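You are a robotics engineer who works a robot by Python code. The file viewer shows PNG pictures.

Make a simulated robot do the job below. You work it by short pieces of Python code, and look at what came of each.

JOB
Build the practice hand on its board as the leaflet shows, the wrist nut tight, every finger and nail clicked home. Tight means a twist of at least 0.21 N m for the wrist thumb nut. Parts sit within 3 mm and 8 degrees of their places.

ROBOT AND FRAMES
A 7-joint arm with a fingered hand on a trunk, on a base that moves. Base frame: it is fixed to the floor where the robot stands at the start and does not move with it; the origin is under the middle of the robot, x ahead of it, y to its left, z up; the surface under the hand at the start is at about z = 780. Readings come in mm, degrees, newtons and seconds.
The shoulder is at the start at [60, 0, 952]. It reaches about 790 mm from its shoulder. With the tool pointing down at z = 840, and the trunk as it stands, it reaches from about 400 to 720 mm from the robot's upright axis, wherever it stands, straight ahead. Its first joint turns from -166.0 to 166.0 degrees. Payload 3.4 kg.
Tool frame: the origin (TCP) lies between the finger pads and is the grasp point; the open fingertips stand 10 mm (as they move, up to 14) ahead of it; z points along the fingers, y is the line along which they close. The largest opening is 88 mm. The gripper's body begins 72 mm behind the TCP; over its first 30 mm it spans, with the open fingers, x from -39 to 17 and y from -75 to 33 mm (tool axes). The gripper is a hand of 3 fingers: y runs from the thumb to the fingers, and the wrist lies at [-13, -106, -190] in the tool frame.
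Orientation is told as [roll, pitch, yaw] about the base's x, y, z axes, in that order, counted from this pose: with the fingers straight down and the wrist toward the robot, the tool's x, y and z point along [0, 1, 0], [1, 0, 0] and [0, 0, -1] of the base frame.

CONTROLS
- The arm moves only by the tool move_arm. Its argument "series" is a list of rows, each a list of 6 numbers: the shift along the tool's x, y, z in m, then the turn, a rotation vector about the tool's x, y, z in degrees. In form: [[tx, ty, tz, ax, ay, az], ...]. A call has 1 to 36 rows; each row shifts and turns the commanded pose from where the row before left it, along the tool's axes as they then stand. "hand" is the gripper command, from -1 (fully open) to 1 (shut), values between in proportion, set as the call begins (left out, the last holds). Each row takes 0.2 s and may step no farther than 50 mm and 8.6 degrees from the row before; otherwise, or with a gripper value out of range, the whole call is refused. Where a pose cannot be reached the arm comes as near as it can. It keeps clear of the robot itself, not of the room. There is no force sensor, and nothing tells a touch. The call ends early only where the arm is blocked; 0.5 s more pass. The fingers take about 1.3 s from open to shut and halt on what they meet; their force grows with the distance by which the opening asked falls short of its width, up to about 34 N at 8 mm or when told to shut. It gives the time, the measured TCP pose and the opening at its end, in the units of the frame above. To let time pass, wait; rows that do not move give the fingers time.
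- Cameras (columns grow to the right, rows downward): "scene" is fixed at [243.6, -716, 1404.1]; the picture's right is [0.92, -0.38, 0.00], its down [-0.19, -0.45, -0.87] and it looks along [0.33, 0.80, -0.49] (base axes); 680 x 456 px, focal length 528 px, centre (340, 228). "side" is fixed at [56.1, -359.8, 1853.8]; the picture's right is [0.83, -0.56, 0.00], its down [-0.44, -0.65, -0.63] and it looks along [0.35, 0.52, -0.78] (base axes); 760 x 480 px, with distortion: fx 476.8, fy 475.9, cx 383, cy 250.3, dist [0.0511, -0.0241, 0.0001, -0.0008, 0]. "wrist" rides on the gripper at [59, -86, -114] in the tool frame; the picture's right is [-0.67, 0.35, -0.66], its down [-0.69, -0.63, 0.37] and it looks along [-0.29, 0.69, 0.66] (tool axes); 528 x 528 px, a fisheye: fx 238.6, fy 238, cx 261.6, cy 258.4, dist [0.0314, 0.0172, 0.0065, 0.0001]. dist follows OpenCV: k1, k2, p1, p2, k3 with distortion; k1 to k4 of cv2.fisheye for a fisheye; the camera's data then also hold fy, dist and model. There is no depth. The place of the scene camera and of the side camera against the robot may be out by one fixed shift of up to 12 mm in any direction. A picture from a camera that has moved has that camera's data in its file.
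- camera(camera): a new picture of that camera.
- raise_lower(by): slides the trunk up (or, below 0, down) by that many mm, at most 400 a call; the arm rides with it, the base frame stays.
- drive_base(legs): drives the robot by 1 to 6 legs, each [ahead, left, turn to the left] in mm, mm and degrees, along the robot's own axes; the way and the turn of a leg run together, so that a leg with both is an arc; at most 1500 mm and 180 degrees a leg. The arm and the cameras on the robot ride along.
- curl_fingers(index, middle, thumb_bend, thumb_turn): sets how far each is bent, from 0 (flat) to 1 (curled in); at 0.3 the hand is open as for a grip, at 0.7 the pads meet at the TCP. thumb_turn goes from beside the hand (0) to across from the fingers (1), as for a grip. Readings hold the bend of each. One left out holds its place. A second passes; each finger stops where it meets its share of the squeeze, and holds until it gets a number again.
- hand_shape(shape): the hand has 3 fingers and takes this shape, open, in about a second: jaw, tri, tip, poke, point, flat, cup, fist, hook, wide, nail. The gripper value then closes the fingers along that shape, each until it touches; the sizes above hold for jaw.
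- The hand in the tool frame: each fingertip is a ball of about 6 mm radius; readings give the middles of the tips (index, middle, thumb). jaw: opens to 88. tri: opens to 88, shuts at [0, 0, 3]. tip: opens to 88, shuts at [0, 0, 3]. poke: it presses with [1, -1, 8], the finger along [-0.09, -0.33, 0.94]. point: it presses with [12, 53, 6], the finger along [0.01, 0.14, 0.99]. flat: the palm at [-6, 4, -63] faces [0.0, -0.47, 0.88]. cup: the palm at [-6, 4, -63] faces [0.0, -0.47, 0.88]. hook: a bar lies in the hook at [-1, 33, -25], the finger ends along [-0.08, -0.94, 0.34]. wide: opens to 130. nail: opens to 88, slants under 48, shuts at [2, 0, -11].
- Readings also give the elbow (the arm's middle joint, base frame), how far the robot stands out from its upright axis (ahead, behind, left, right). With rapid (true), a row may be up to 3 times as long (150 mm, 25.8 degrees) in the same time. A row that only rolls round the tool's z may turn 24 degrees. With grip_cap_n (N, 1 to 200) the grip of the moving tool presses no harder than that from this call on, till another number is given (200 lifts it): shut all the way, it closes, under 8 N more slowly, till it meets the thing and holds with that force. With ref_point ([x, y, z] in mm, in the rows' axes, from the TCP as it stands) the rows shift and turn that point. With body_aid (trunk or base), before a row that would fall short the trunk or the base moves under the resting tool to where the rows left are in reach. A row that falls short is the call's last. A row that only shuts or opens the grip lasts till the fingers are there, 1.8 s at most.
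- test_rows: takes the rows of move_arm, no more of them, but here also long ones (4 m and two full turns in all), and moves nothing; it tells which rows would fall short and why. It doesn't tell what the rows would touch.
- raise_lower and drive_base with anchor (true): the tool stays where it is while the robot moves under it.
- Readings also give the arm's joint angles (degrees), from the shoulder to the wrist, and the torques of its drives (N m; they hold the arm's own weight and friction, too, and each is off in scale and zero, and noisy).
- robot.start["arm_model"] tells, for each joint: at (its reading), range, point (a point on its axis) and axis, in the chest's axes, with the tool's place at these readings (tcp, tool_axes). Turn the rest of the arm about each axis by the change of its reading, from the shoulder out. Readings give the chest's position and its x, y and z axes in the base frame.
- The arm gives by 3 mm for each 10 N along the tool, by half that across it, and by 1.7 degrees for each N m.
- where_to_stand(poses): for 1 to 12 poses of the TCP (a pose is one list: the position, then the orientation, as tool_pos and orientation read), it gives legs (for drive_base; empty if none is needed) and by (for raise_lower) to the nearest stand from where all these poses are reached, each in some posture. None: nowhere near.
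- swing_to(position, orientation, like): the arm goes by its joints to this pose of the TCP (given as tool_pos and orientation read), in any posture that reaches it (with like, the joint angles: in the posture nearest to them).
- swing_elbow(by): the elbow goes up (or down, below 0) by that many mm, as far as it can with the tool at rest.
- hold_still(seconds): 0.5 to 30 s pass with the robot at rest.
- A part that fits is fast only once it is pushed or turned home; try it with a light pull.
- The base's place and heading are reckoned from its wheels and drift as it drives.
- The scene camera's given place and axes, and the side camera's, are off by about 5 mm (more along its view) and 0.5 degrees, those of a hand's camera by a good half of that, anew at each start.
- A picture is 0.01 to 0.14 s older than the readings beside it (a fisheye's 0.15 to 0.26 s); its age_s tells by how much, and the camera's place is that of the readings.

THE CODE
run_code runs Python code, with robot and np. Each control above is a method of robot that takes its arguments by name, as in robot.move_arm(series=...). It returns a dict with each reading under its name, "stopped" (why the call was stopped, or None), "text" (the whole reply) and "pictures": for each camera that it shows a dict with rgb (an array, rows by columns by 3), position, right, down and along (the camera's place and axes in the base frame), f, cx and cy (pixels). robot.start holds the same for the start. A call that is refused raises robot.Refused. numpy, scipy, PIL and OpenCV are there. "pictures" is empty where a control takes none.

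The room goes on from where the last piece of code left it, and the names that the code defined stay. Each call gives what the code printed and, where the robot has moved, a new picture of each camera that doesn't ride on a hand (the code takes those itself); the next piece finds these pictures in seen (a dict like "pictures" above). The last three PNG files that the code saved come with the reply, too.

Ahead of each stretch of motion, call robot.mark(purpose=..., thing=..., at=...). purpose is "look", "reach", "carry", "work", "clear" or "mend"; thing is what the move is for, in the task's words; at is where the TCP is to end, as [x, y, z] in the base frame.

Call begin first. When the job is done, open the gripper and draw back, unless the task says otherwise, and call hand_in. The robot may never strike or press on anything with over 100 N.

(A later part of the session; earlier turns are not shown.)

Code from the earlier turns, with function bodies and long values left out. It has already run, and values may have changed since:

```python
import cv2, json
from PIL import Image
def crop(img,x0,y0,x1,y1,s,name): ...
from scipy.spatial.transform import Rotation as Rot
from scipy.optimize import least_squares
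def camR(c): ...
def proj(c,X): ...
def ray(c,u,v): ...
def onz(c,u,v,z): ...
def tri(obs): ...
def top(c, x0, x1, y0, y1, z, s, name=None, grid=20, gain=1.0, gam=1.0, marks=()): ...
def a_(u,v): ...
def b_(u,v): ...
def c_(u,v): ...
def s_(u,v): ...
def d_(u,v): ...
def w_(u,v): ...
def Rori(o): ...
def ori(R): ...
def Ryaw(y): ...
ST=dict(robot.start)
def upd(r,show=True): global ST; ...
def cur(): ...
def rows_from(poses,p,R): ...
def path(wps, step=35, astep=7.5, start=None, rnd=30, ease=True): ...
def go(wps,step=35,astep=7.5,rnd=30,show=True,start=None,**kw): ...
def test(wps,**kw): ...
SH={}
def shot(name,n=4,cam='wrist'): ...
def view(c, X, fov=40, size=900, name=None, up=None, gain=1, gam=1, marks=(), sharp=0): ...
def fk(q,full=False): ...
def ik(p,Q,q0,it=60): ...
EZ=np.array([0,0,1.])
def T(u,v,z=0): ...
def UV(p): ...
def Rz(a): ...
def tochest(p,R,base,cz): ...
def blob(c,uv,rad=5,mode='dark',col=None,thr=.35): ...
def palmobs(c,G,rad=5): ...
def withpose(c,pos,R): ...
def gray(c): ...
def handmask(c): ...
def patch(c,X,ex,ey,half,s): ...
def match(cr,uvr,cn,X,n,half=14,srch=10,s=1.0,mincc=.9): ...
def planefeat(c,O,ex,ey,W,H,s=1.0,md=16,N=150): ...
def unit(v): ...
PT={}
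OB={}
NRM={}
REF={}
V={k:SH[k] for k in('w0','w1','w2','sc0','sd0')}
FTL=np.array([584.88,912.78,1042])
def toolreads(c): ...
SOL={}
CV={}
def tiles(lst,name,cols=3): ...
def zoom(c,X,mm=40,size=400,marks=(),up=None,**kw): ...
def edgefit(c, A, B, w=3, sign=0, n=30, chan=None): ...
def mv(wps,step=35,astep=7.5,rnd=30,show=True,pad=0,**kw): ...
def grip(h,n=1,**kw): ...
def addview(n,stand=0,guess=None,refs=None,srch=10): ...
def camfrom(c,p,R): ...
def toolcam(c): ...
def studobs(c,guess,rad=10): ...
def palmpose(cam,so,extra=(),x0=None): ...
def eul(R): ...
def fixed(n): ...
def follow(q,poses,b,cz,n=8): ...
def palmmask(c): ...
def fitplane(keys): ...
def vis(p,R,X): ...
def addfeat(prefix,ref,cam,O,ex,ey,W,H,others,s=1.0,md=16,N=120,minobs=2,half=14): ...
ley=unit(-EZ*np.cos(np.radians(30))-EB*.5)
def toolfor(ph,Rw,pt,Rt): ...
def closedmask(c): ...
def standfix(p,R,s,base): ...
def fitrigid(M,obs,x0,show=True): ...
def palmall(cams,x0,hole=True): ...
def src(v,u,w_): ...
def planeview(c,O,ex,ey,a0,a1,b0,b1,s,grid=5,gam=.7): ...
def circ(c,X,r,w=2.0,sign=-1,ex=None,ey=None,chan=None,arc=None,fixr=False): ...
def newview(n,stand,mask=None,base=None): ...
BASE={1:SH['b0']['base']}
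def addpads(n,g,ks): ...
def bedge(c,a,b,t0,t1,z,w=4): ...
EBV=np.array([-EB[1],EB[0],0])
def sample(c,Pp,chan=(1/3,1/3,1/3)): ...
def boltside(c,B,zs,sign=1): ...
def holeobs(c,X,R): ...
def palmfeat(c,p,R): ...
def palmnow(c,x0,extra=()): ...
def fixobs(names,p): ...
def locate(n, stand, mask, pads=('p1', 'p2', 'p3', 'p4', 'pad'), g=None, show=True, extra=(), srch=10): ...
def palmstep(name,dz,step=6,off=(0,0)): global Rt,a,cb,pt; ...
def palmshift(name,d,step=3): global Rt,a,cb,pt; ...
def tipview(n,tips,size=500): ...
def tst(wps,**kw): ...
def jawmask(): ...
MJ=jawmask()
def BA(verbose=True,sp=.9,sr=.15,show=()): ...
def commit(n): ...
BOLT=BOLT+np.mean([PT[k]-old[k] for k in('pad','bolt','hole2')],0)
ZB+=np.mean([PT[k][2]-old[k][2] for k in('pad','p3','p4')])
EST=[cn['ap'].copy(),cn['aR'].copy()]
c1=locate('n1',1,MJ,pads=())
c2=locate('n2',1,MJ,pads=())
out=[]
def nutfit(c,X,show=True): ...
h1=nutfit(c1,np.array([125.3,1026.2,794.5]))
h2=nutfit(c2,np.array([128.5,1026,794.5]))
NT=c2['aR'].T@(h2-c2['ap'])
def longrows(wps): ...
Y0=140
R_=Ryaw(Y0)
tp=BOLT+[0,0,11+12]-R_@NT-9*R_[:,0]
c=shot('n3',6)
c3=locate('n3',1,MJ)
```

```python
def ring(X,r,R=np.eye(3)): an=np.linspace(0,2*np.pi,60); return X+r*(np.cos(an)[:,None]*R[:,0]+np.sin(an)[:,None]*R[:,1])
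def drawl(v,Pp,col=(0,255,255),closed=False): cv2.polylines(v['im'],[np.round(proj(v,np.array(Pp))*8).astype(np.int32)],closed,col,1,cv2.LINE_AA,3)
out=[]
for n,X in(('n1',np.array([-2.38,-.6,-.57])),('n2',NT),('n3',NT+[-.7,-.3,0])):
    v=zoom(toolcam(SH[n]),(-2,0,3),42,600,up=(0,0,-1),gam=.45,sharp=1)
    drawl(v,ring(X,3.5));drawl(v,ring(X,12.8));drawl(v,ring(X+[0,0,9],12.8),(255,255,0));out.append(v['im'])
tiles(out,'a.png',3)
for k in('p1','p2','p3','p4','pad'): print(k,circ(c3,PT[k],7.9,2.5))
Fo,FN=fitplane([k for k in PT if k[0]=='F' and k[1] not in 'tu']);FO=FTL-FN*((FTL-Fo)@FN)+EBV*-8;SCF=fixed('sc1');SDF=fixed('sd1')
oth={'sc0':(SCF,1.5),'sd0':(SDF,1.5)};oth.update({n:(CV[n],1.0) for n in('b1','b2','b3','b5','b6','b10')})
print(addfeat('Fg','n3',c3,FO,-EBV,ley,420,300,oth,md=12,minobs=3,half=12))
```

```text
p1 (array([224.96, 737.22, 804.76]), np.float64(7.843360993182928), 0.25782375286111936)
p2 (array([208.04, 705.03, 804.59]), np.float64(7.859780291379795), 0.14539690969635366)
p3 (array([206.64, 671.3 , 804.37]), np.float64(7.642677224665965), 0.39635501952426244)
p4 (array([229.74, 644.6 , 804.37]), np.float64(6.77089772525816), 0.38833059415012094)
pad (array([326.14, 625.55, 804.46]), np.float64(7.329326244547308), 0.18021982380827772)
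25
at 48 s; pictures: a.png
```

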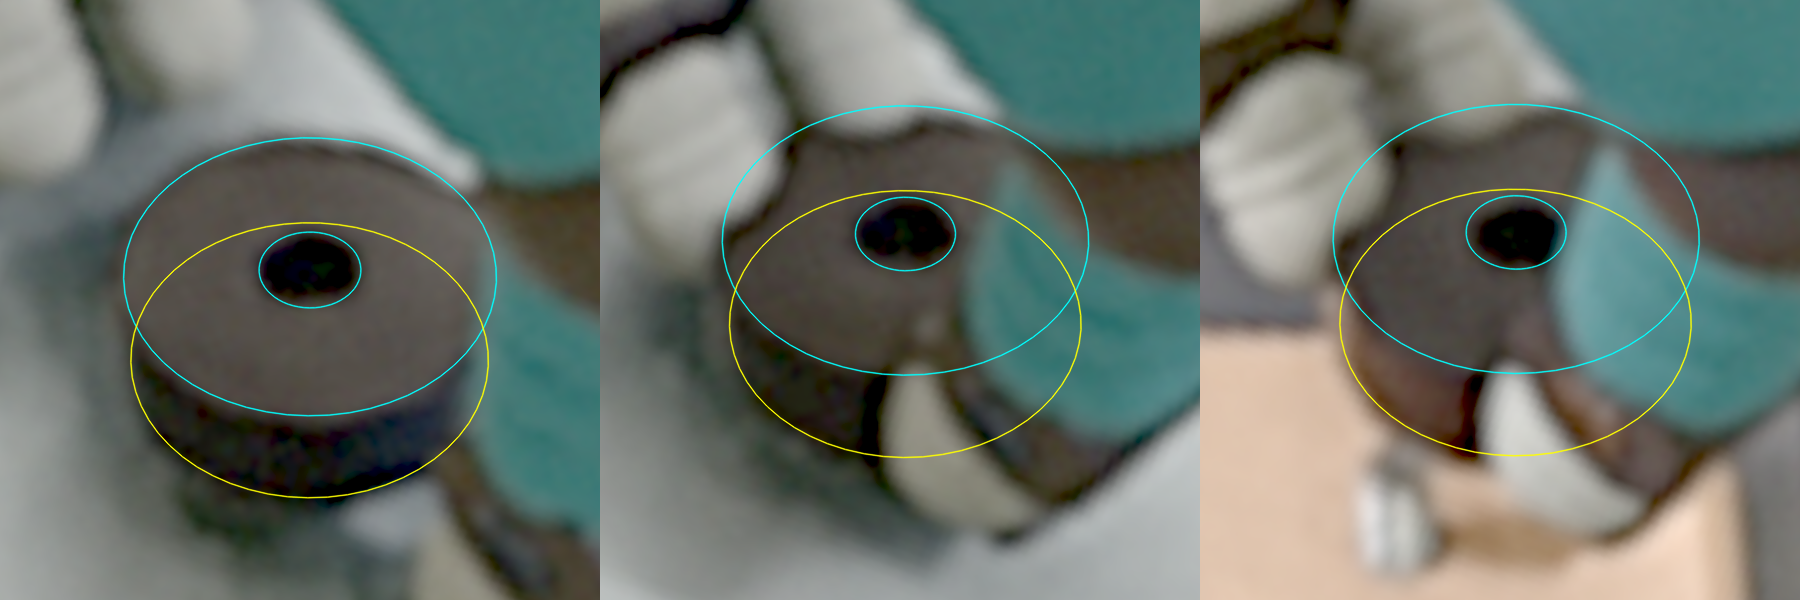

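```python
NT=NT+[-.7,-.3,0]
def padfit(c,k,w=2):
    d=PT[k]-c['position'];az=np.degrees(np.arctan2(d[1],d[0]))
    X,r,e=circ(c,PT[k],7.9,w)
    if e<.12 and abs(r-7.9)<.25: return X,e
    X,r,e=circ(c,PT[k],7.9,w,arc=(az-105,az+105),fixr=True); return X,e
V['n3']=SH['n3']
for k,uv,s in c3['obs']:
    if k[0] in 'FL': OB[k]['n3']=uv
for k in('p1','p2','p3','p4','pad'):
    X,e=padfit(c3,k);print(k,X-PT[k],e);OB[k]['n3']=tuple(proj(c3,X))
old=BA(False,show=('bolt','pad','p1','p4','hole2'))
BOLT=BOLT+np.mean([PT[k]-old[k] for k in('pad','bolt','hole2')],0);ZB+=np.mean([PT[k][2]-old[k][2] for k in('pad','p3','p4')]);print(BOLT,ZB,SOL['n3'])
c3=CV['n3']
tiles([planeview(c,BOLT,-boltside(c,BOLT,[800])[0],EZ,-10,10,-18,8,24,2) for c in(c3,CV['b10'],CV['b1'])],'a.png',3)
print(boltside(c3,BOLT,[824,826,828,830]),boltside(CV['b1'],BOLT,[800,804,808]))
```

```text
p1 [-0.23 -0.17  0.  ] 0.14559921515181884
p2 [-0.04 -0.2   0.  ] 0.13955312987915747
p3 [-0.03 -0.07  0.  ] 0.2231536843422175
p4 [0.15 0.3  0.  ] 0.26137531625994637
pad [-0.02 -0.01  0.  ] 0.1393222738050115
ex [-0.58 -2.4  -4.28  0.03 -0.2   0.27] [(1, array([ 3.91,  3.65, -0.08]))]
bolt [387.59 729.43 833.3 ] moved [ 0.01  0.17 -0.05] {'b1': 0.1, 'sc0': 0.7, 'sd0': 0.3}
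pad [325.97 625.42 804.38] moved [-0.05 -0.02 -0.08] {'sc0': 0.1, 'sd0': 0.2, 'b1': 0.2, 'b2': 0.1, 'b3': 0.0, 'b4': 0.1, 'b5': 0.2, 'b10': 0.1, 'b6': 0.1, 'n3': 0.1}
p1 [224.76 737.22 804.95] moved [-0.   -0.23  0.19] {'sc0': 0.1, 'sd0': 0.2, 'b5': 0.1, 'b10': 0.1, 'b6': 0.0, 'n3': 0.1}
p4 [228.58 644.46 804.24] moved [-0.11  0.   -0.12] {'sc0': 0.1, 'sd0': 0.1, 'b0': 0.4, 'b1': 0.2, 'b2': 0.1, 'b3': 0.2, 'b4': 0.0, 'b5': 0.1, 'b10': 0.1, 'b6': 0.0, 'n3': 0.3}
hole2 [326.92 696.79 832.67] moved [ 0.03  0.1  -0.13] {'b1': 0.1, 'b2': 0.1, 'sc0': 0.2, 'sd0': 0.2, 'b3': 0.1}
[387.2  729.29 833.11] 797.8212761075678 [ 0.4  -0.51 -0.03  0.1  -0.1  -0.08]
(array([-0.95, -0.33,  0.  ]), [(824, np.float64(-0.97), np.float64(5.77)), (826, np.float64(-0.71), np.float64(5.16)), (828, np.float64(-0.3), np.float64(4.4)), (830, np.float64(-0.2), np.float64(3.98))]) (array([-0.53,  0.84,  0.  ]), [(800, np.float64(-0.15), np.float64(5.42)), (804, np.float64(-0.07), np.float64(5.52)), (808, np.float64(-0.16), np.float64(5.59))])
at 48 s; pictures: a.png
```

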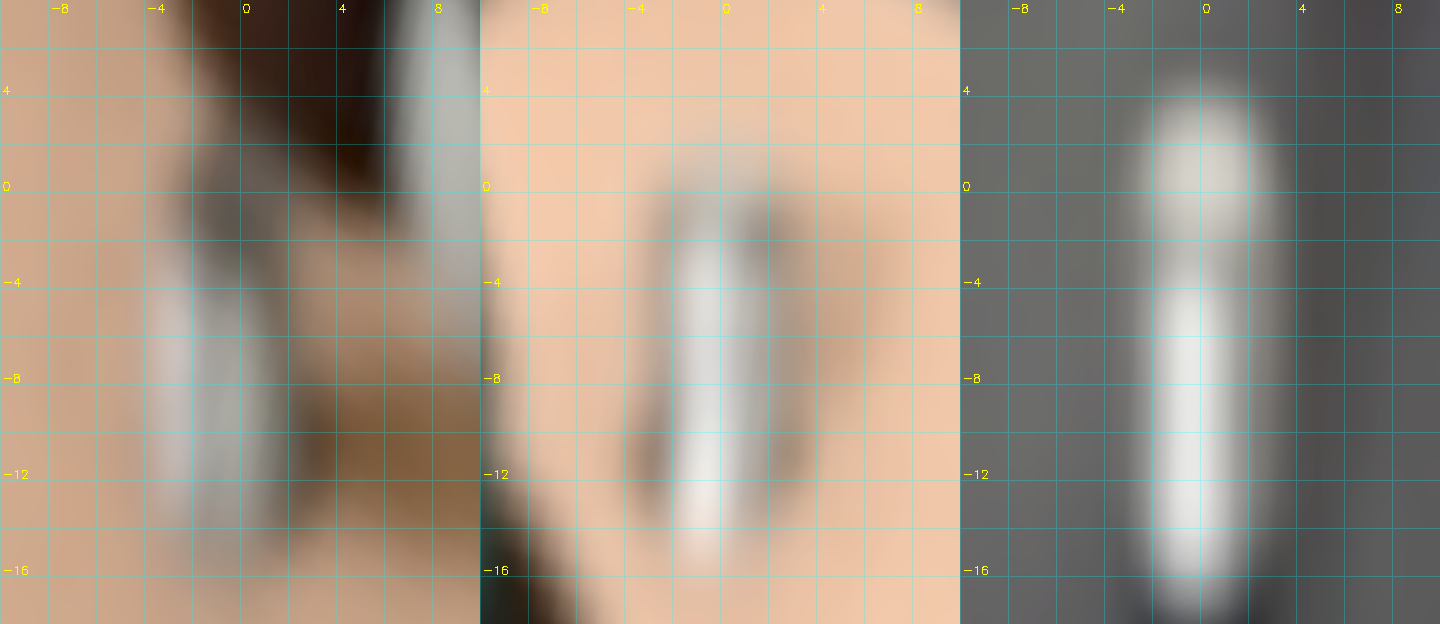

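```python
BOLT=np.array([386.65,728.85,833.0])
def locate(n,stand,mask,pads=('p1','p2','p3','p4','pad'),g=None,show=True,extra=(),srch=10,pri=(3,3,1.5),set_=True):
    c=SH[n];c['mask']=mask;c['stand']=stand;c['base']=BASE[stand];gray(c)
    p0,R0_=standfix(*toolreads(c),stand,c['base']); p,R=(p0,R0_) if g is None else g
    for it in range(2):
        cc=camfrom(c,p,R);o=[]
        def seen_(X,m):
            q=proj(cc,X); return m<q[0]<528-m and m<q[1]<528-m and mask[int(q[1]),int(q[0])]
        for key in REF:
            if not seen_(PT[key],8): continue
            r=REF[key]; m=match(CV[r],OB[key][r],cc,PT[key],NRM[key],srch=srch if it==0 else 4,mincc=.9,s=1.5 if key[:2]=='Ft' else 1.,half=12)
            if m:o.append((key,m,.25))
        for k in pads:
            if not seen_(PT[k],15): continue
            X,e=padfit(cc,k,3 if it==0 else 1.5)
            if e<.2 and np.linalg.norm(X-PT[k])<(4 if it==0 else 1):o.append((k,tuple(proj(cc,X)),.2 if e<.12 else .35))
        o+=list(extra)
        X=np.array([PT[k] for k,_,_ in o]).reshape(-1,3);U=np.array([u for _,u,_ in o]).reshape(-1,2);S=np.array([s for _,_,s in o])[:,None]
        def f(x): return np.r_[((proj(camfrom(c,p0+x[:3],Rot.from_rotvec(np.radians(x[3:])).as_matrix()@R0_),X)-U)/S).ravel(),x[:3]/pri,x[3:]/.3]
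        s=least_squares(f,np.r_[p-p0,Rot.from_matrix(R@R0_.T).as_rotvec(degrees=True)],loss='cauchy',f_scale=2);p=p0+s.x[:3];R=Rot.from_rotvec(np.radians(s.x[3:])).as_matrix()@R0_
    cc=camfrom(c,p,R);cc['ap']=p;cc['aR']=R;cc['obs']=o;CV[n]=cc
    e=np.linalg.norm(proj(cc,X)-U,axis=1)
    if show: print(n,'n',len(o),[k for k,_,_ in o if k in pads],'med %.2f'%np.median(e),'d',s.x,'sd',np.sqrt(np.diag(np.linalg.inv(s.jac.T@s.jac)))[:3],'\n  at',p,ori(R),'vs est',p-EST[0])
    if set_: EST[0]=p.copy();EST[1]=R.copy()
    return cc
def nutnow(n,set_=True):
    shot(n,4);c=locate(n,1,MJ,set_=set_);tc=toolcam(SH[n])
    h,r,e=circ(tc,NT,3.4,1.3,sign=1);X=c['ap']+c['aR']@h
    print('  nut in tool',h,round(r,2),round(e,2),'top vs bolt',X-BOLT,ST['joint torques']);return c,h
EST=[c3['ap'].copy(),c3['aR'].copy()]
R_=Ryaw(Y0)
mv([(BOLT+[0,0,16]-R_@NT,R_)],step=5)
c,h=nutnow('n4')
shot('sc16',4,'scene')
tiles([zoom(c,BOLT+[0,0,8],60,700,gam=.6,marks=[BOLT,c['ap']+c['aR']@h])['im'],zoom(fixed('sc16'),BOLT+[0,0,8],80,700,gam=.7,marks=[BOLT,c['ap']+c['aR']@h])['im']],'b.png',2)
```

```text
t 49.8 pos [380.0, 721.0, 848.7] ori [-0.1, 0.0, 140.2] w 18.5 stop None 
  q [13.7, 53.5, -16.5, 51.6, 29.8, 109.7, -153.3] base [-121.8, 731.5, 12.9] trunk [-425.0, 165.0]
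n4 n 24 ['p1', 'p2', 'p4', 'pad'] med 0.18 d [ 0.79  0.24 -0.44  0.02 -0.02  0.01] sd [0.12 0.11 0.11] 
  at [385.2  723.86 848.37] [ -0.11   0.01 140.12] vs est [-0.08  0.32 -0.47]
  nut in tool [-4.73  1.67 -0.16] 3.45 0.12 top vs bolt [ 0.3  -0.29 15.53] [0.68, -9.53, -0.88, -4.65, 0.03, 0.24, 0.03]
at 50 s; pictures: scene, side, b.png
```

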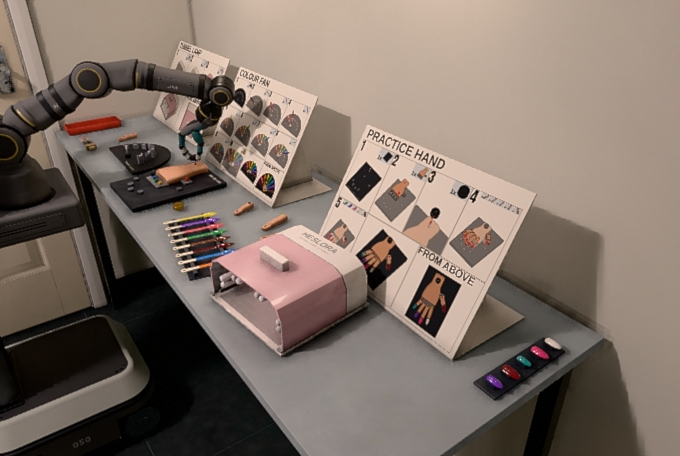

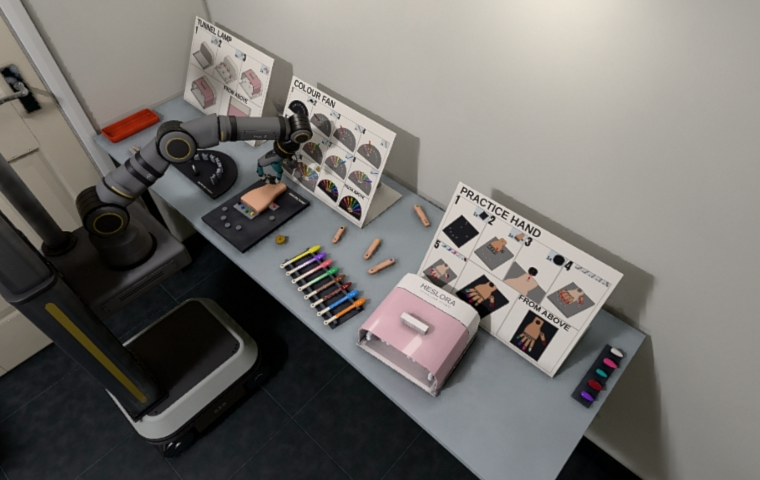

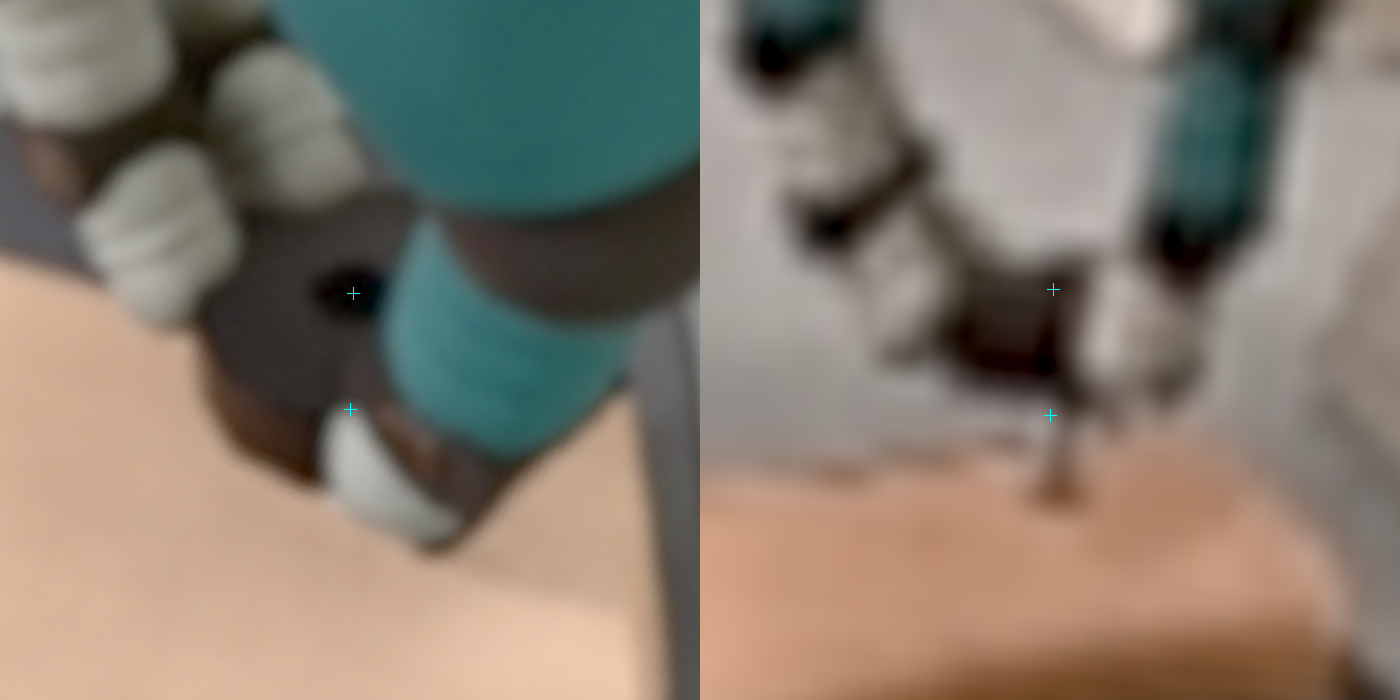

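```python
NT=(NT+h)/2
mv([(EST[0]+[-.1,.1,-8.5],EST[1])],step=3)
c,h=nutnow('n5',set_=False)
shot('sc17',4,'scene')
tiles([zoom(c,BOLT+[0,0,8],60,700,gam=.6,marks=[BOLT,c['ap']+c['aR']@h])['im'],zoom(fixed('sc17'),BOLT+[0,0,8],80,700,gam=.7,marks=[BOLT,c['ap']+c['aR']@h])['im']],'b.png',2)
```

```text
t 50.9 pos [379.7, 721.0, 840.2] ori [-0.1, 0.0, 140.2] w 18.6 stop None 
  q [13.7, 53.8, -16.3, 52.6, 29.6, 108.6, -153.8] base [-121.8, 731.5, 12.9] trunk [-425.0, 165.0]
n5 n 23 ['p1', 'p2', 'p3', 'pad'] med 0.17 d [ 0.66  0.19  0.83  0.08 -0.07  0.02] sd [0.12 0.11 0.11] 
  at [384.8  724.   841.33] [ -0.14   0.03 140.14] vs est [-0.31  0.04  1.46]
  nut in tool [-4.86  1.84 -0.16] 3.31 0.12 top vs bolt [-0.16  0.05  8.5 ] [0.41, -9.07, -1.41, -4.62, -0.09, 0.16, 0.0]
at 51 s; pictures: scene, side, b.png
```

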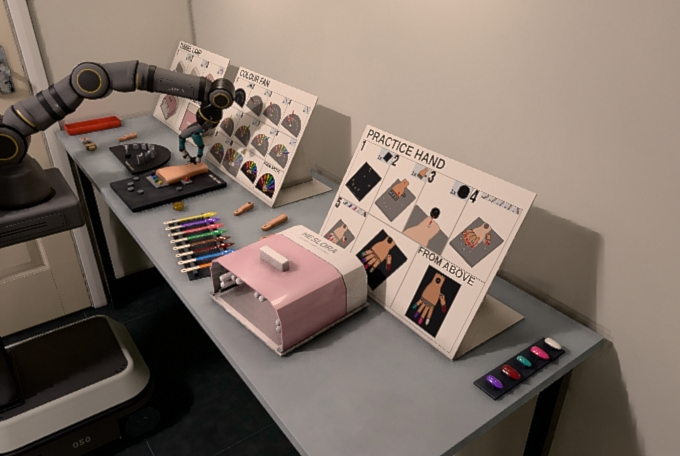

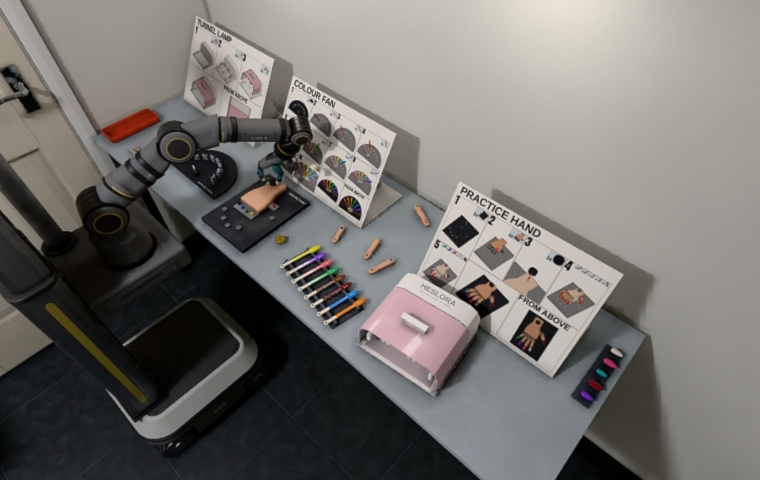

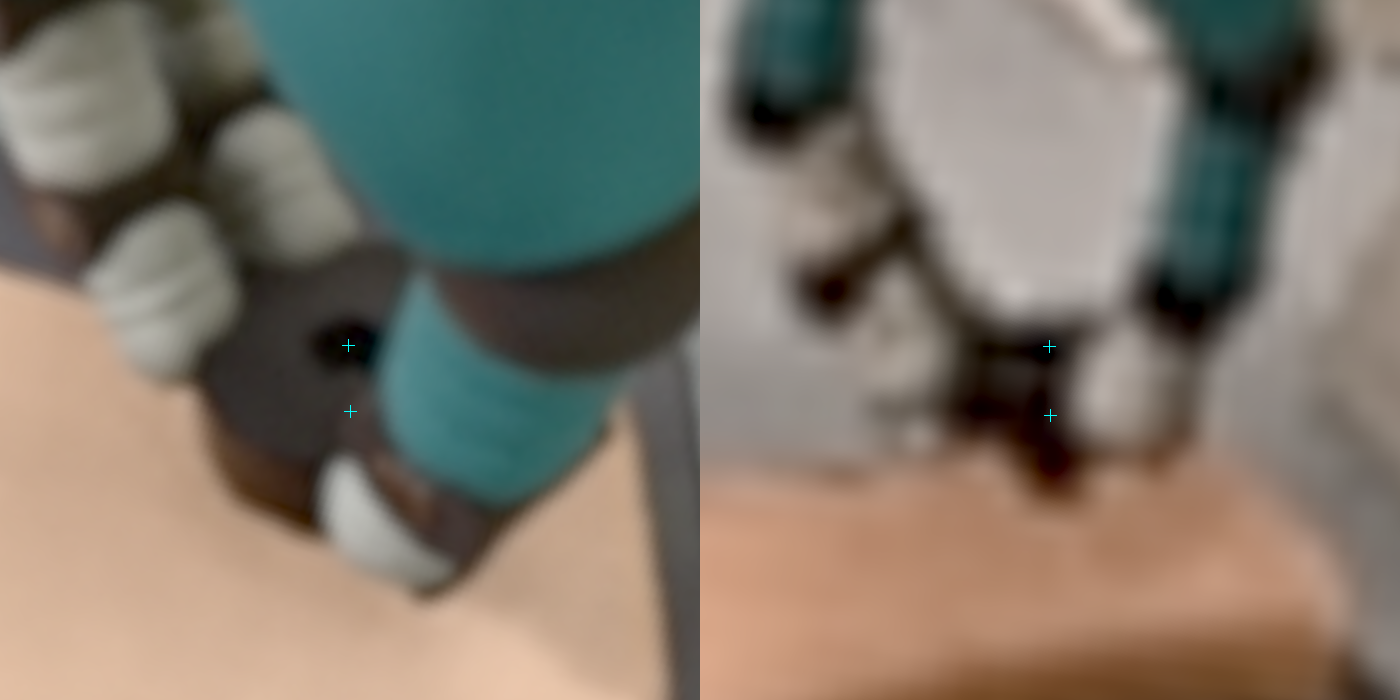

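```python
mv([(EST[0]+[0,0,-2.5],EST[1])],step=2.5)
c,h=nutnow('n6',set_=False)
```

```text
t 51.6 pos [379.8, 720.0, 838.5] ori [-0.1, -0.1, 140.2] w 18.6 stop None 
  q [13.7, 53.9, -16.3, 52.7, 29.6, 108.3, -153.8] base [-121.8, 731.5, 12.9] trunk [-425.0, 165.0]
n6 n 20 ['p1', 'pad'] med 0.16 d [ 0.32  0.87  0.59  0.08 -0.05 -0.  ] sd [0.11 0.11 0.12] 
  at [384.85 724.46 839.08] [ -0.13  -0.   140.13] vs est [-0.26  0.5   1.71]
  nut in tool [-5.17  1.94 -0.16] 3.3 0.13 top vs bolt [0.03 0.81 6.25] [0.51, -8.2, -0.95, -4.37, -0.02, 0.06, -0.05]
at 52 s; pictures: scene, side
```

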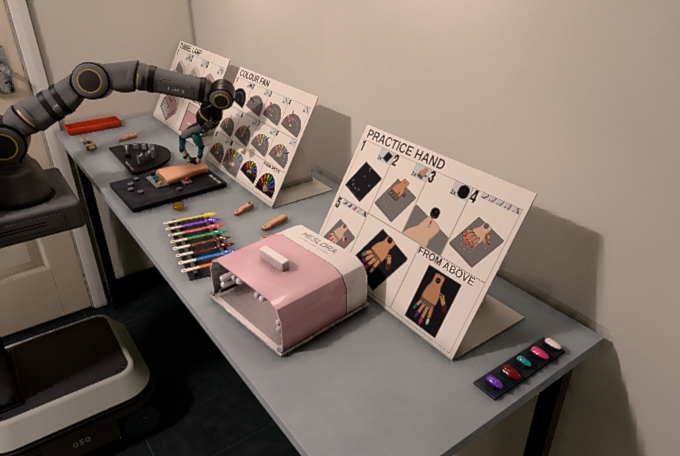

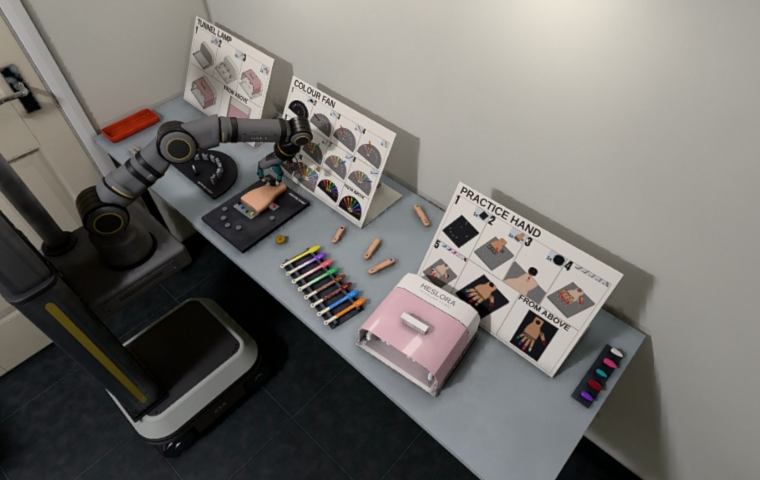

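```python
def turn(deg,ref,rate=12,**kw):
    n=int(np.ceil(abs(deg)/rate+1));wt=np.ones(n);wt[0]=wt[-1]=.5
    rows=[[0,0,0,0,0,float(deg*w/wt.sum())] for w in wt]
    r=upd(robot.move_arm(series=rows,ref_point=[float(v) for v in ref],**kw))
    X=EST[0]+EST[1]@ref;EST[1]=EST[1]@Rz(deg);EST[0]=X-EST[1]@ref
    if r['stopped']: print('STOPPED',r['text'])
    return r
NT=np.array([-5.0,1.9,-.16])
robot.mark(purpose='work',thing='wrist thumb nut',at=[float(v) for v in EST[0]])
mv([(EST[0]+[0,-.3,-1.5],EST[1])],step=2.5)
turn(125,NT)
c,h=nutnow('n7',set_=False);print(ST['fingertips'])
shot('sc17',4,'scene')
Image.fromarray(SH['n7']['rgb']).resize((1056,1056),Image.BICUBIC).save('a.png')
tiles([zoom(c,BOLT+[0,0,8],60,700,gam=.6,marks=[BOLT,c['ap']+c['aR']@h])['im'],zoom(fixed('sc17'),BOLT+[0,0,8],80,700,gam=.7,marks=[BOLT,c['ap']+c['aR']@h])['im']],'b.png',2)
```

```text
t 52.0 pos [379.6, 720.0, 838.2] ori [-0.2, -0.1, 140.2] w 18.6 stop None 
  q [13.7, 53.9, -16.2, 52.9, 29.6, 108.2, -153.9] base [-121.7, 731.5, 12.9] trunk [-425.0, 165.0]
t 55.0 pos [380.9, 730.3, 839.0] ori [-0.3, -0.1, 15.3] w 19.0 stop None 
  q [-5.6, 12.9, -29.2, 118.1, 54.3, 24.8, -68.7] base [-121.7, 731.5, 12.9] trunk [-425.0, 165.0]
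n7 n 32 ['pad'] med 0.45 d [-0.26 -1.11 -1.22  0.05 -0.01  0.45] sd [0.14 0.15 0.15] 
  at [384.12 733.42 837.92] [-0.21 -0.06 15.69] vs est [0.41 0.38 2.05]
  nut in tool [-5.61  2.92 -0.16] 3.49 0.24 top vs bolt [ 1.8  -0.04  5.11] [1.21, -4.09, -2.48, -2.1, -0.42, -0.04, -0.06]
[[4.8, 13.9, 2.3], [-8.8, 17.1, 1.8], [0.8, -14.6, 1.2]]
at 55 s; pictures: scene, side, a.png, b.png
```

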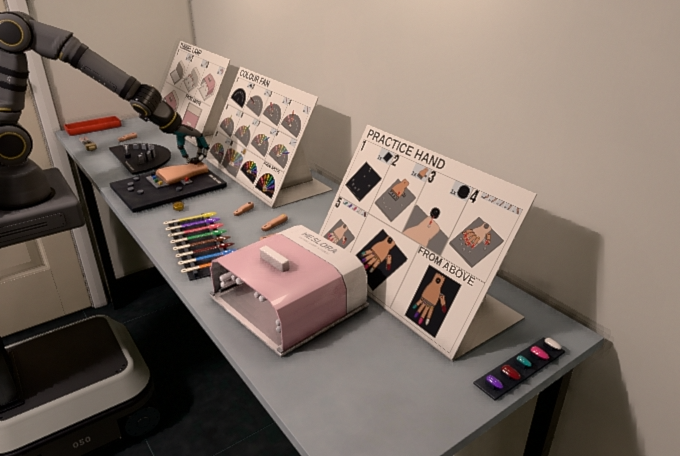

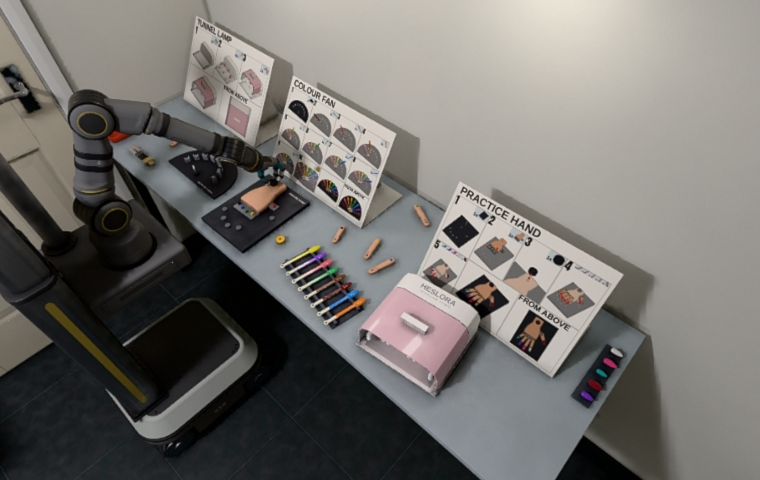

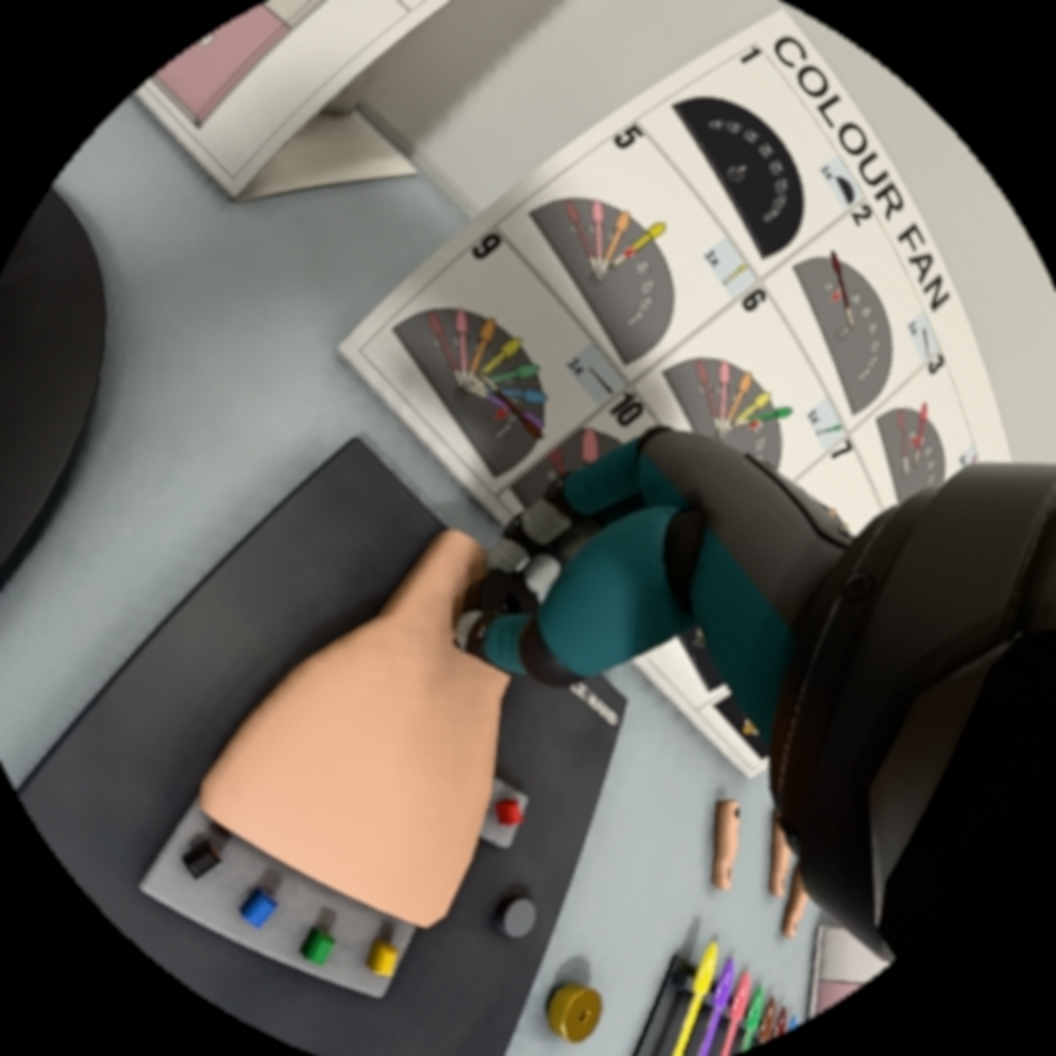

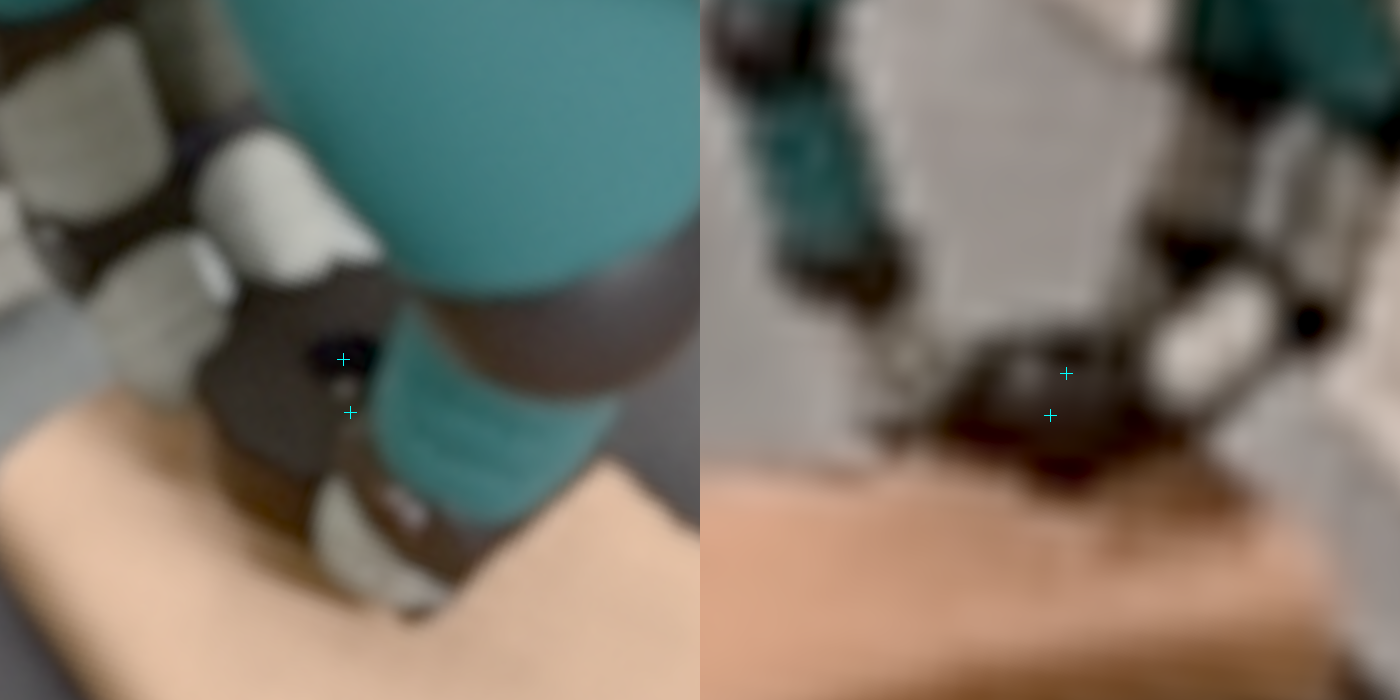

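```python
def rayaxis(c,uv):
    o,d=ray(c,*uv);t=((BOLT-o)[:2]@d[:2])/(d[:2]@d[:2]);X=o+t*d;return X-BOLT
def grow(n,prefix,others,md=16,planes=('fan',),show=('bolt','pad','p1','p4')):
    global BOLT,ZB,Fo,FN,FO,SCF,SDF
    commit(n);SCF=fixed('sc1');SDF=fixed('sd1')
    oth={'sc0':(SCF,1.5),'sd0':(SDF,1.5)};oth.update({m:(CV[m],1.0) for m in others})
    if 'fan' in planes:
        Fo,FN=fitplane([k for k in PT if k[0]=='F' and k[1] not in 'tu']);FO=FTL-FN*((FTL-Fo)@FN)+EBV*-8
        print('new',addfeat(prefix,n,CV[n],FO,-EBV,ley,420,300,oth,md=md,minobs=3,half=12))
    old=BA(False,show=show);d=np.mean([PT[k]-old[k] for k in('pad','bolt','hole2')],0);BOLT=BOLT+d;ZB+=d[2];print('shift',d,SOL[n])
    e=[np.linalg.norm(proj(CV[n],PT[k])-OB[k][n]) for k in PT if n in OB[k] and len(OB[k])>1];print('med',np.median(e),len(e))
    return d
d=grow('n7','Fh',('b0','n0','n3','b1','b5'));EST[0]+=d
def nutz(n):
    tc=toolcam(SH[n]);h,r,e=circ(tc,NT+[0,.5,0],3.4,1.3,sign=1);X=rayaxis(CV[n],proj(tc,h));print(n,'nut top',X,'in tool',CV[n]['aR'].T@(X+BOLT-CV[n]['ap']),round(r,2),round(e,2));return X
for n in('n5','n6','n7'): nutz(n)
turn(125,NT)
c,h=nutnow('n8',set_=False);print(ST['fingertips']);nutz('n8')
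shot('sc18',4,'scene')
Image.fromarray(SH['n8']['rgb']).resize((1056,1056),Image.BICUBIC).save('a.png')
tiles([zoom(c,BOLT+[0,0,8],60,700,gam=.6,marks=[BOLT])['im'],zoom(fixed('sc18'),BOLT+[0,0,8],80,700,gam=.7,marks=[BOLT])['im']],'b.png',2)
```

```text
new 48
ex [-0.74 -2.41 -4.28  0.02 -0.21  0.22] [(1, array([ 3.02,  3.34, -0.06]))]
bolt [386.87 729.48 833.31] moved [-0.72  0.05  0.01] {'b1': 0.1, 'sc0': 0.7, 'sd0': 0.3}
pad [325.24 625.41 804.49] moved [-0.73 -0.02  0.11] {'sc0': 0.2, 'sd0': 0.2, 'b1': 0.2, 'b2': 0.1, 'b3': 0.0, 'b4': 0.1, 'b5': 0.2, 'b10': 0.1, 'b6': 0.1, 'n3': 0.0, 'n7': 0.3}
p1 [224.01 737.1  805.06] moved [-0.75 -0.12  0.11] {'sc0': 0.0, 'sd0': 0.2, 'b5': 0.1, 'b10': 0.1, 'b6': 0.0, 'n3': 0.1}
p4 [227.9  644.37 804.33] moved [-0.68 -0.09  0.09] {'sc0': 0.1, 'sd0': 0.1, 'b0': 0.4, 'b1': 0.3, 'b2': 0.1, 'b3': 0.2, 'b4': 0.0, 'b5': 0.1, 'b10': 0.1, 'b6': 0.0, 'n3': 0.3}
shift [-0.73  0.    0.06] [-0.34 -0.47 -0.83 -0.    0.08  0.31]
med 0.07352273509516674 80
n5 nut top [0.55 0.15 8.33] in tool [-4.92  1.92 -0.05] 3.32 0.12
n6 nut top [0.9  0.24 6.83] in tool [-4.82  1.46 -0.8 ] 3.3 0.13
n7 nut top [0.31 0.88 6.91] in tool [-4.94  1.84 -1.65] 3.49 0.22
t 57.9 pos [387.9, 725.2, 837.2] ori [0.0, -0.3, -109.8] w 19.5 stop None 
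  q [-40.5, 71.4, -83.0, 78.2, 33.0, 85.8, 89.0] base [-121.8, 731.5, 12.9] trunk [-425.0, 165.0]
n8 n 30 [] med 0.47 d [ 0.71  0.22  0.16 -0.12  0.18  0.47] sd [0.06 0.12 0.32] 
  at [391.76 729.07 838.2 ] [  -0.12   -0.56 -109.35] vs est [0.29 0.26 2.26]
  nut in tool [-5.66  2.48 -0.16] 3.24 0.09 top vs bolt [-0.32 -0.24  5.33] [-0.6, -6.66, -4.2, -1.72, 0.11, 0.75, -0.14]
[[4.8, 13.9, 2.3], [-8.8, 17.1, 1.8], [2.1, -14.1, 1.6]]
n8 nut top [ 0.   -0.    5.77] in tool [-5.43  2.15 -0.59] 3.24 0.1
at 58 s; pictures: scene, side, a.png, b.png
```

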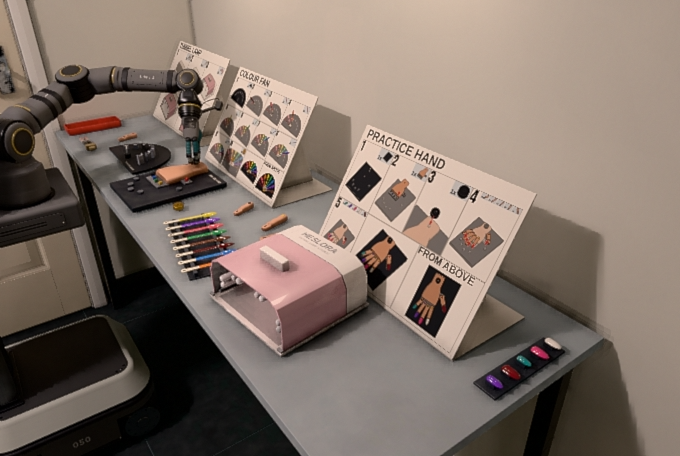

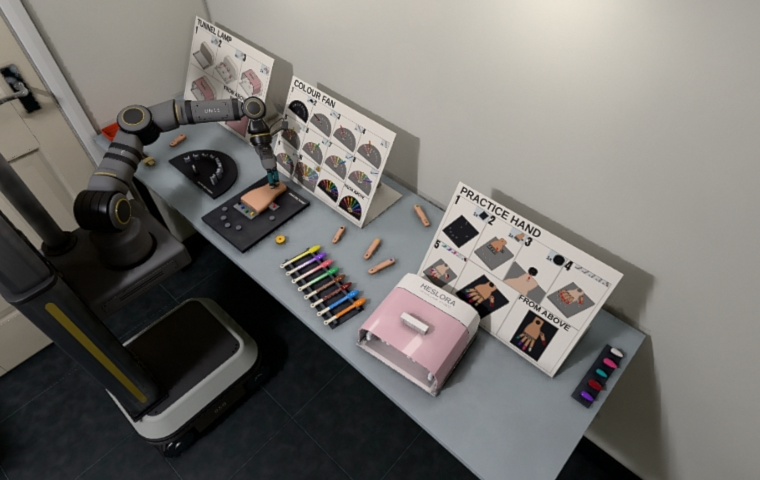

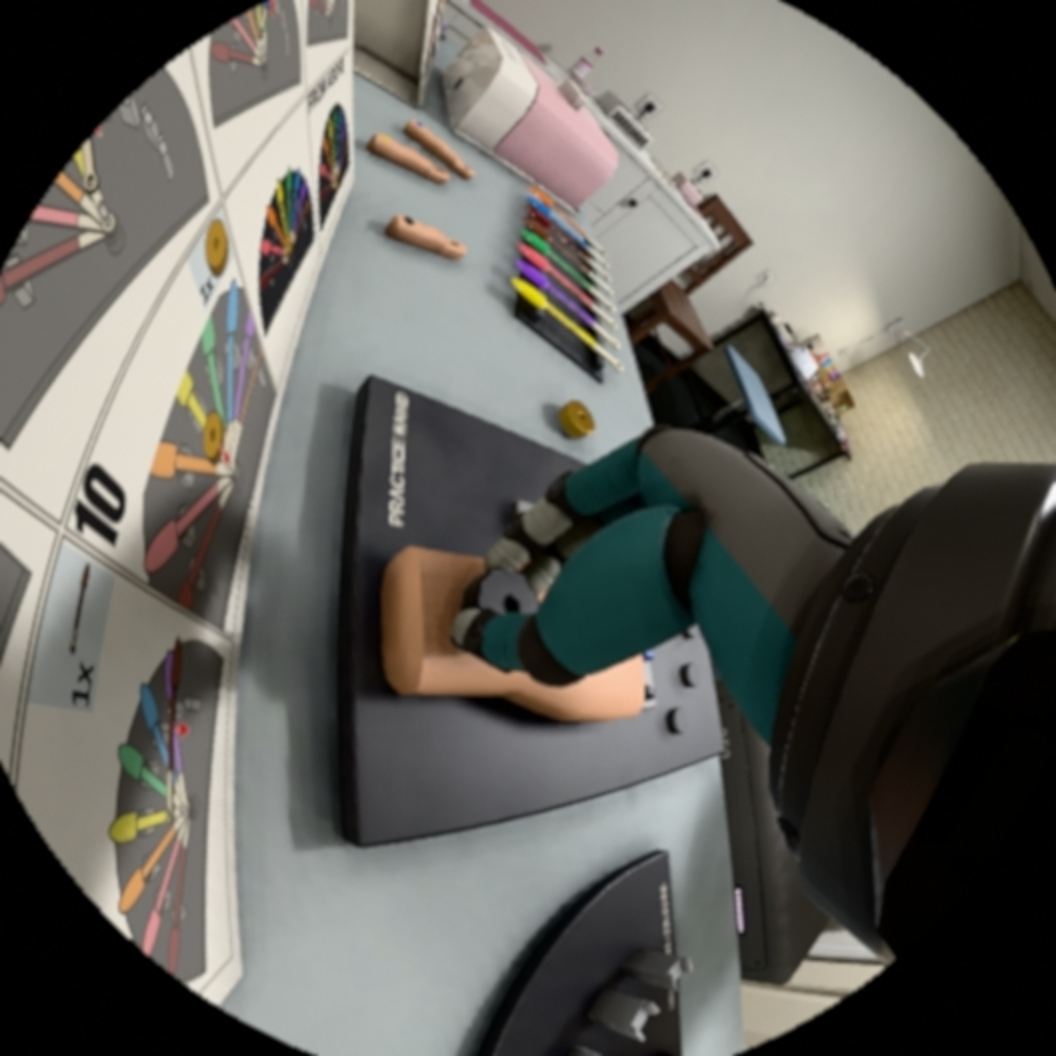

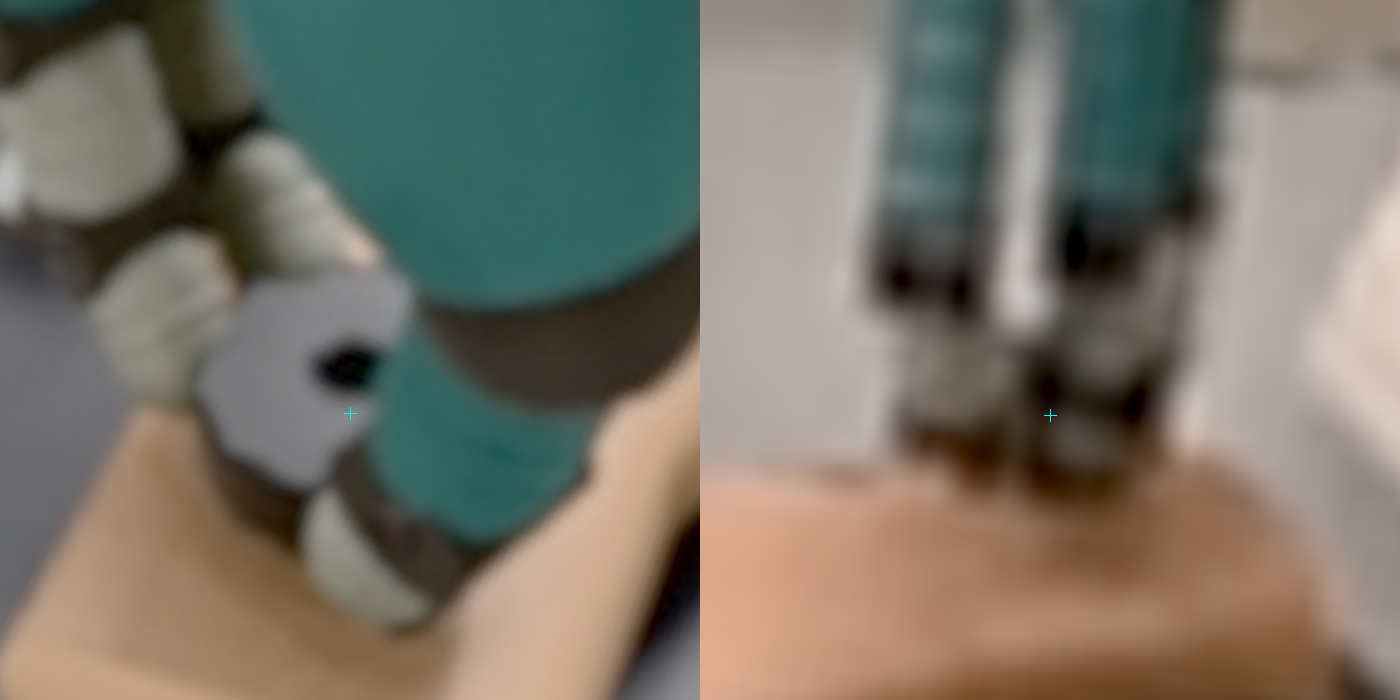

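```python
BOLT=BOLT+[.3,.5,0]
NT=np.array([-4.5,2.0,0])
def stroke(deg,hand,rate,shift=(0,0,0),**kw):
    n=int(np.ceil(abs(deg)/rate+1));wt=np.ones(n);wt[0]=wt[-1]=.5
    first=[float(v)/1000 for v in EST[1].T@np.array(shift,float)]+[0,0,0]
    rows=[[0.]*6]+([first] if np.any(shift) else [])+[[0,0,0,0,0,float(deg*w/wt.sum())] for w in wt]
    r=upd(robot.move_arm(series=rows,ref_point=[float(v) for v in NT],hand=hand,**kw))
    X=EST[0]+np.array(shift)+EST[1]@NT;EST[1]=EST[1]@Rz(deg);EST[0]=X-EST[1]@NT
    if r['stopped']: print('STOPPED',r['text'])
    return r
stroke(-250,0.42,20)
shot('n9',6);c=locate('n9',1,MJ,set_=False);print(ST['fingertips'],ST['joint torques'])
def nutfree(n,zg):
    c=CV[n];X=np.r_[BOLT[:2],BOLT[2]+zg]
    X,r,e=circ(c,onz(c,*blob(c,proj(c,X),8),X[2]),3.4,1.3,sign=1);Y=rayaxis(c,proj(c,X));print(n,'nut top',Y,'in tool',c['aR'].T@(Y+BOLT-c['ap']),round(r,2),round(e,2));return Y
Y=nutfree('n9',6)
shot('sc19',4,'scene')
tiles([zoom(c,BOLT+[0,0,2],60,700,gam=.6,marks=[BOLT+Y])['im'],zoom(fixed('sc19'),BOLT+[0,0,2],80,700,gam=.7,marks=[BOLT,BOLT+Y])['im']],'b.png',2)
```

```text
t 62.6 pos [382.1, 720.6, 836.8] ori [0.1, -0.1, 140.1] w 37.7 stop None 
  q [15.7, 54.2, -12.4, 52.2, 27.1, 107.7, -152.6] base [-121.8, 731.5, 12.9] trunk [-425.0, 165.0]
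n9 n 28 ['p1', 'p2', 'p3', 'pad'] med 0.16 d [-0.39  0.22  0.    0.17 -0.14 -0.42] sd [0.12 0.11 0.12] 
  at [384.61 723.65 836.59] [ -0.11  -0.12 139.65] vs est [-0.6  -0.07  0.66]
[[5.1, 25.1, 2.6], [-10.3, 25.6, 3.0], [0.8, -25.1, 3.0]] [0.16, -8.91, -0.68, -5.24, 0.03, 0.33, -0.05]
n9 nut top [-0.2  -0.05  5.83] in tool [-5.23  2.59 -2.29] 3.45 0.1
at 63 s; pictures: scene, side, b.png
```

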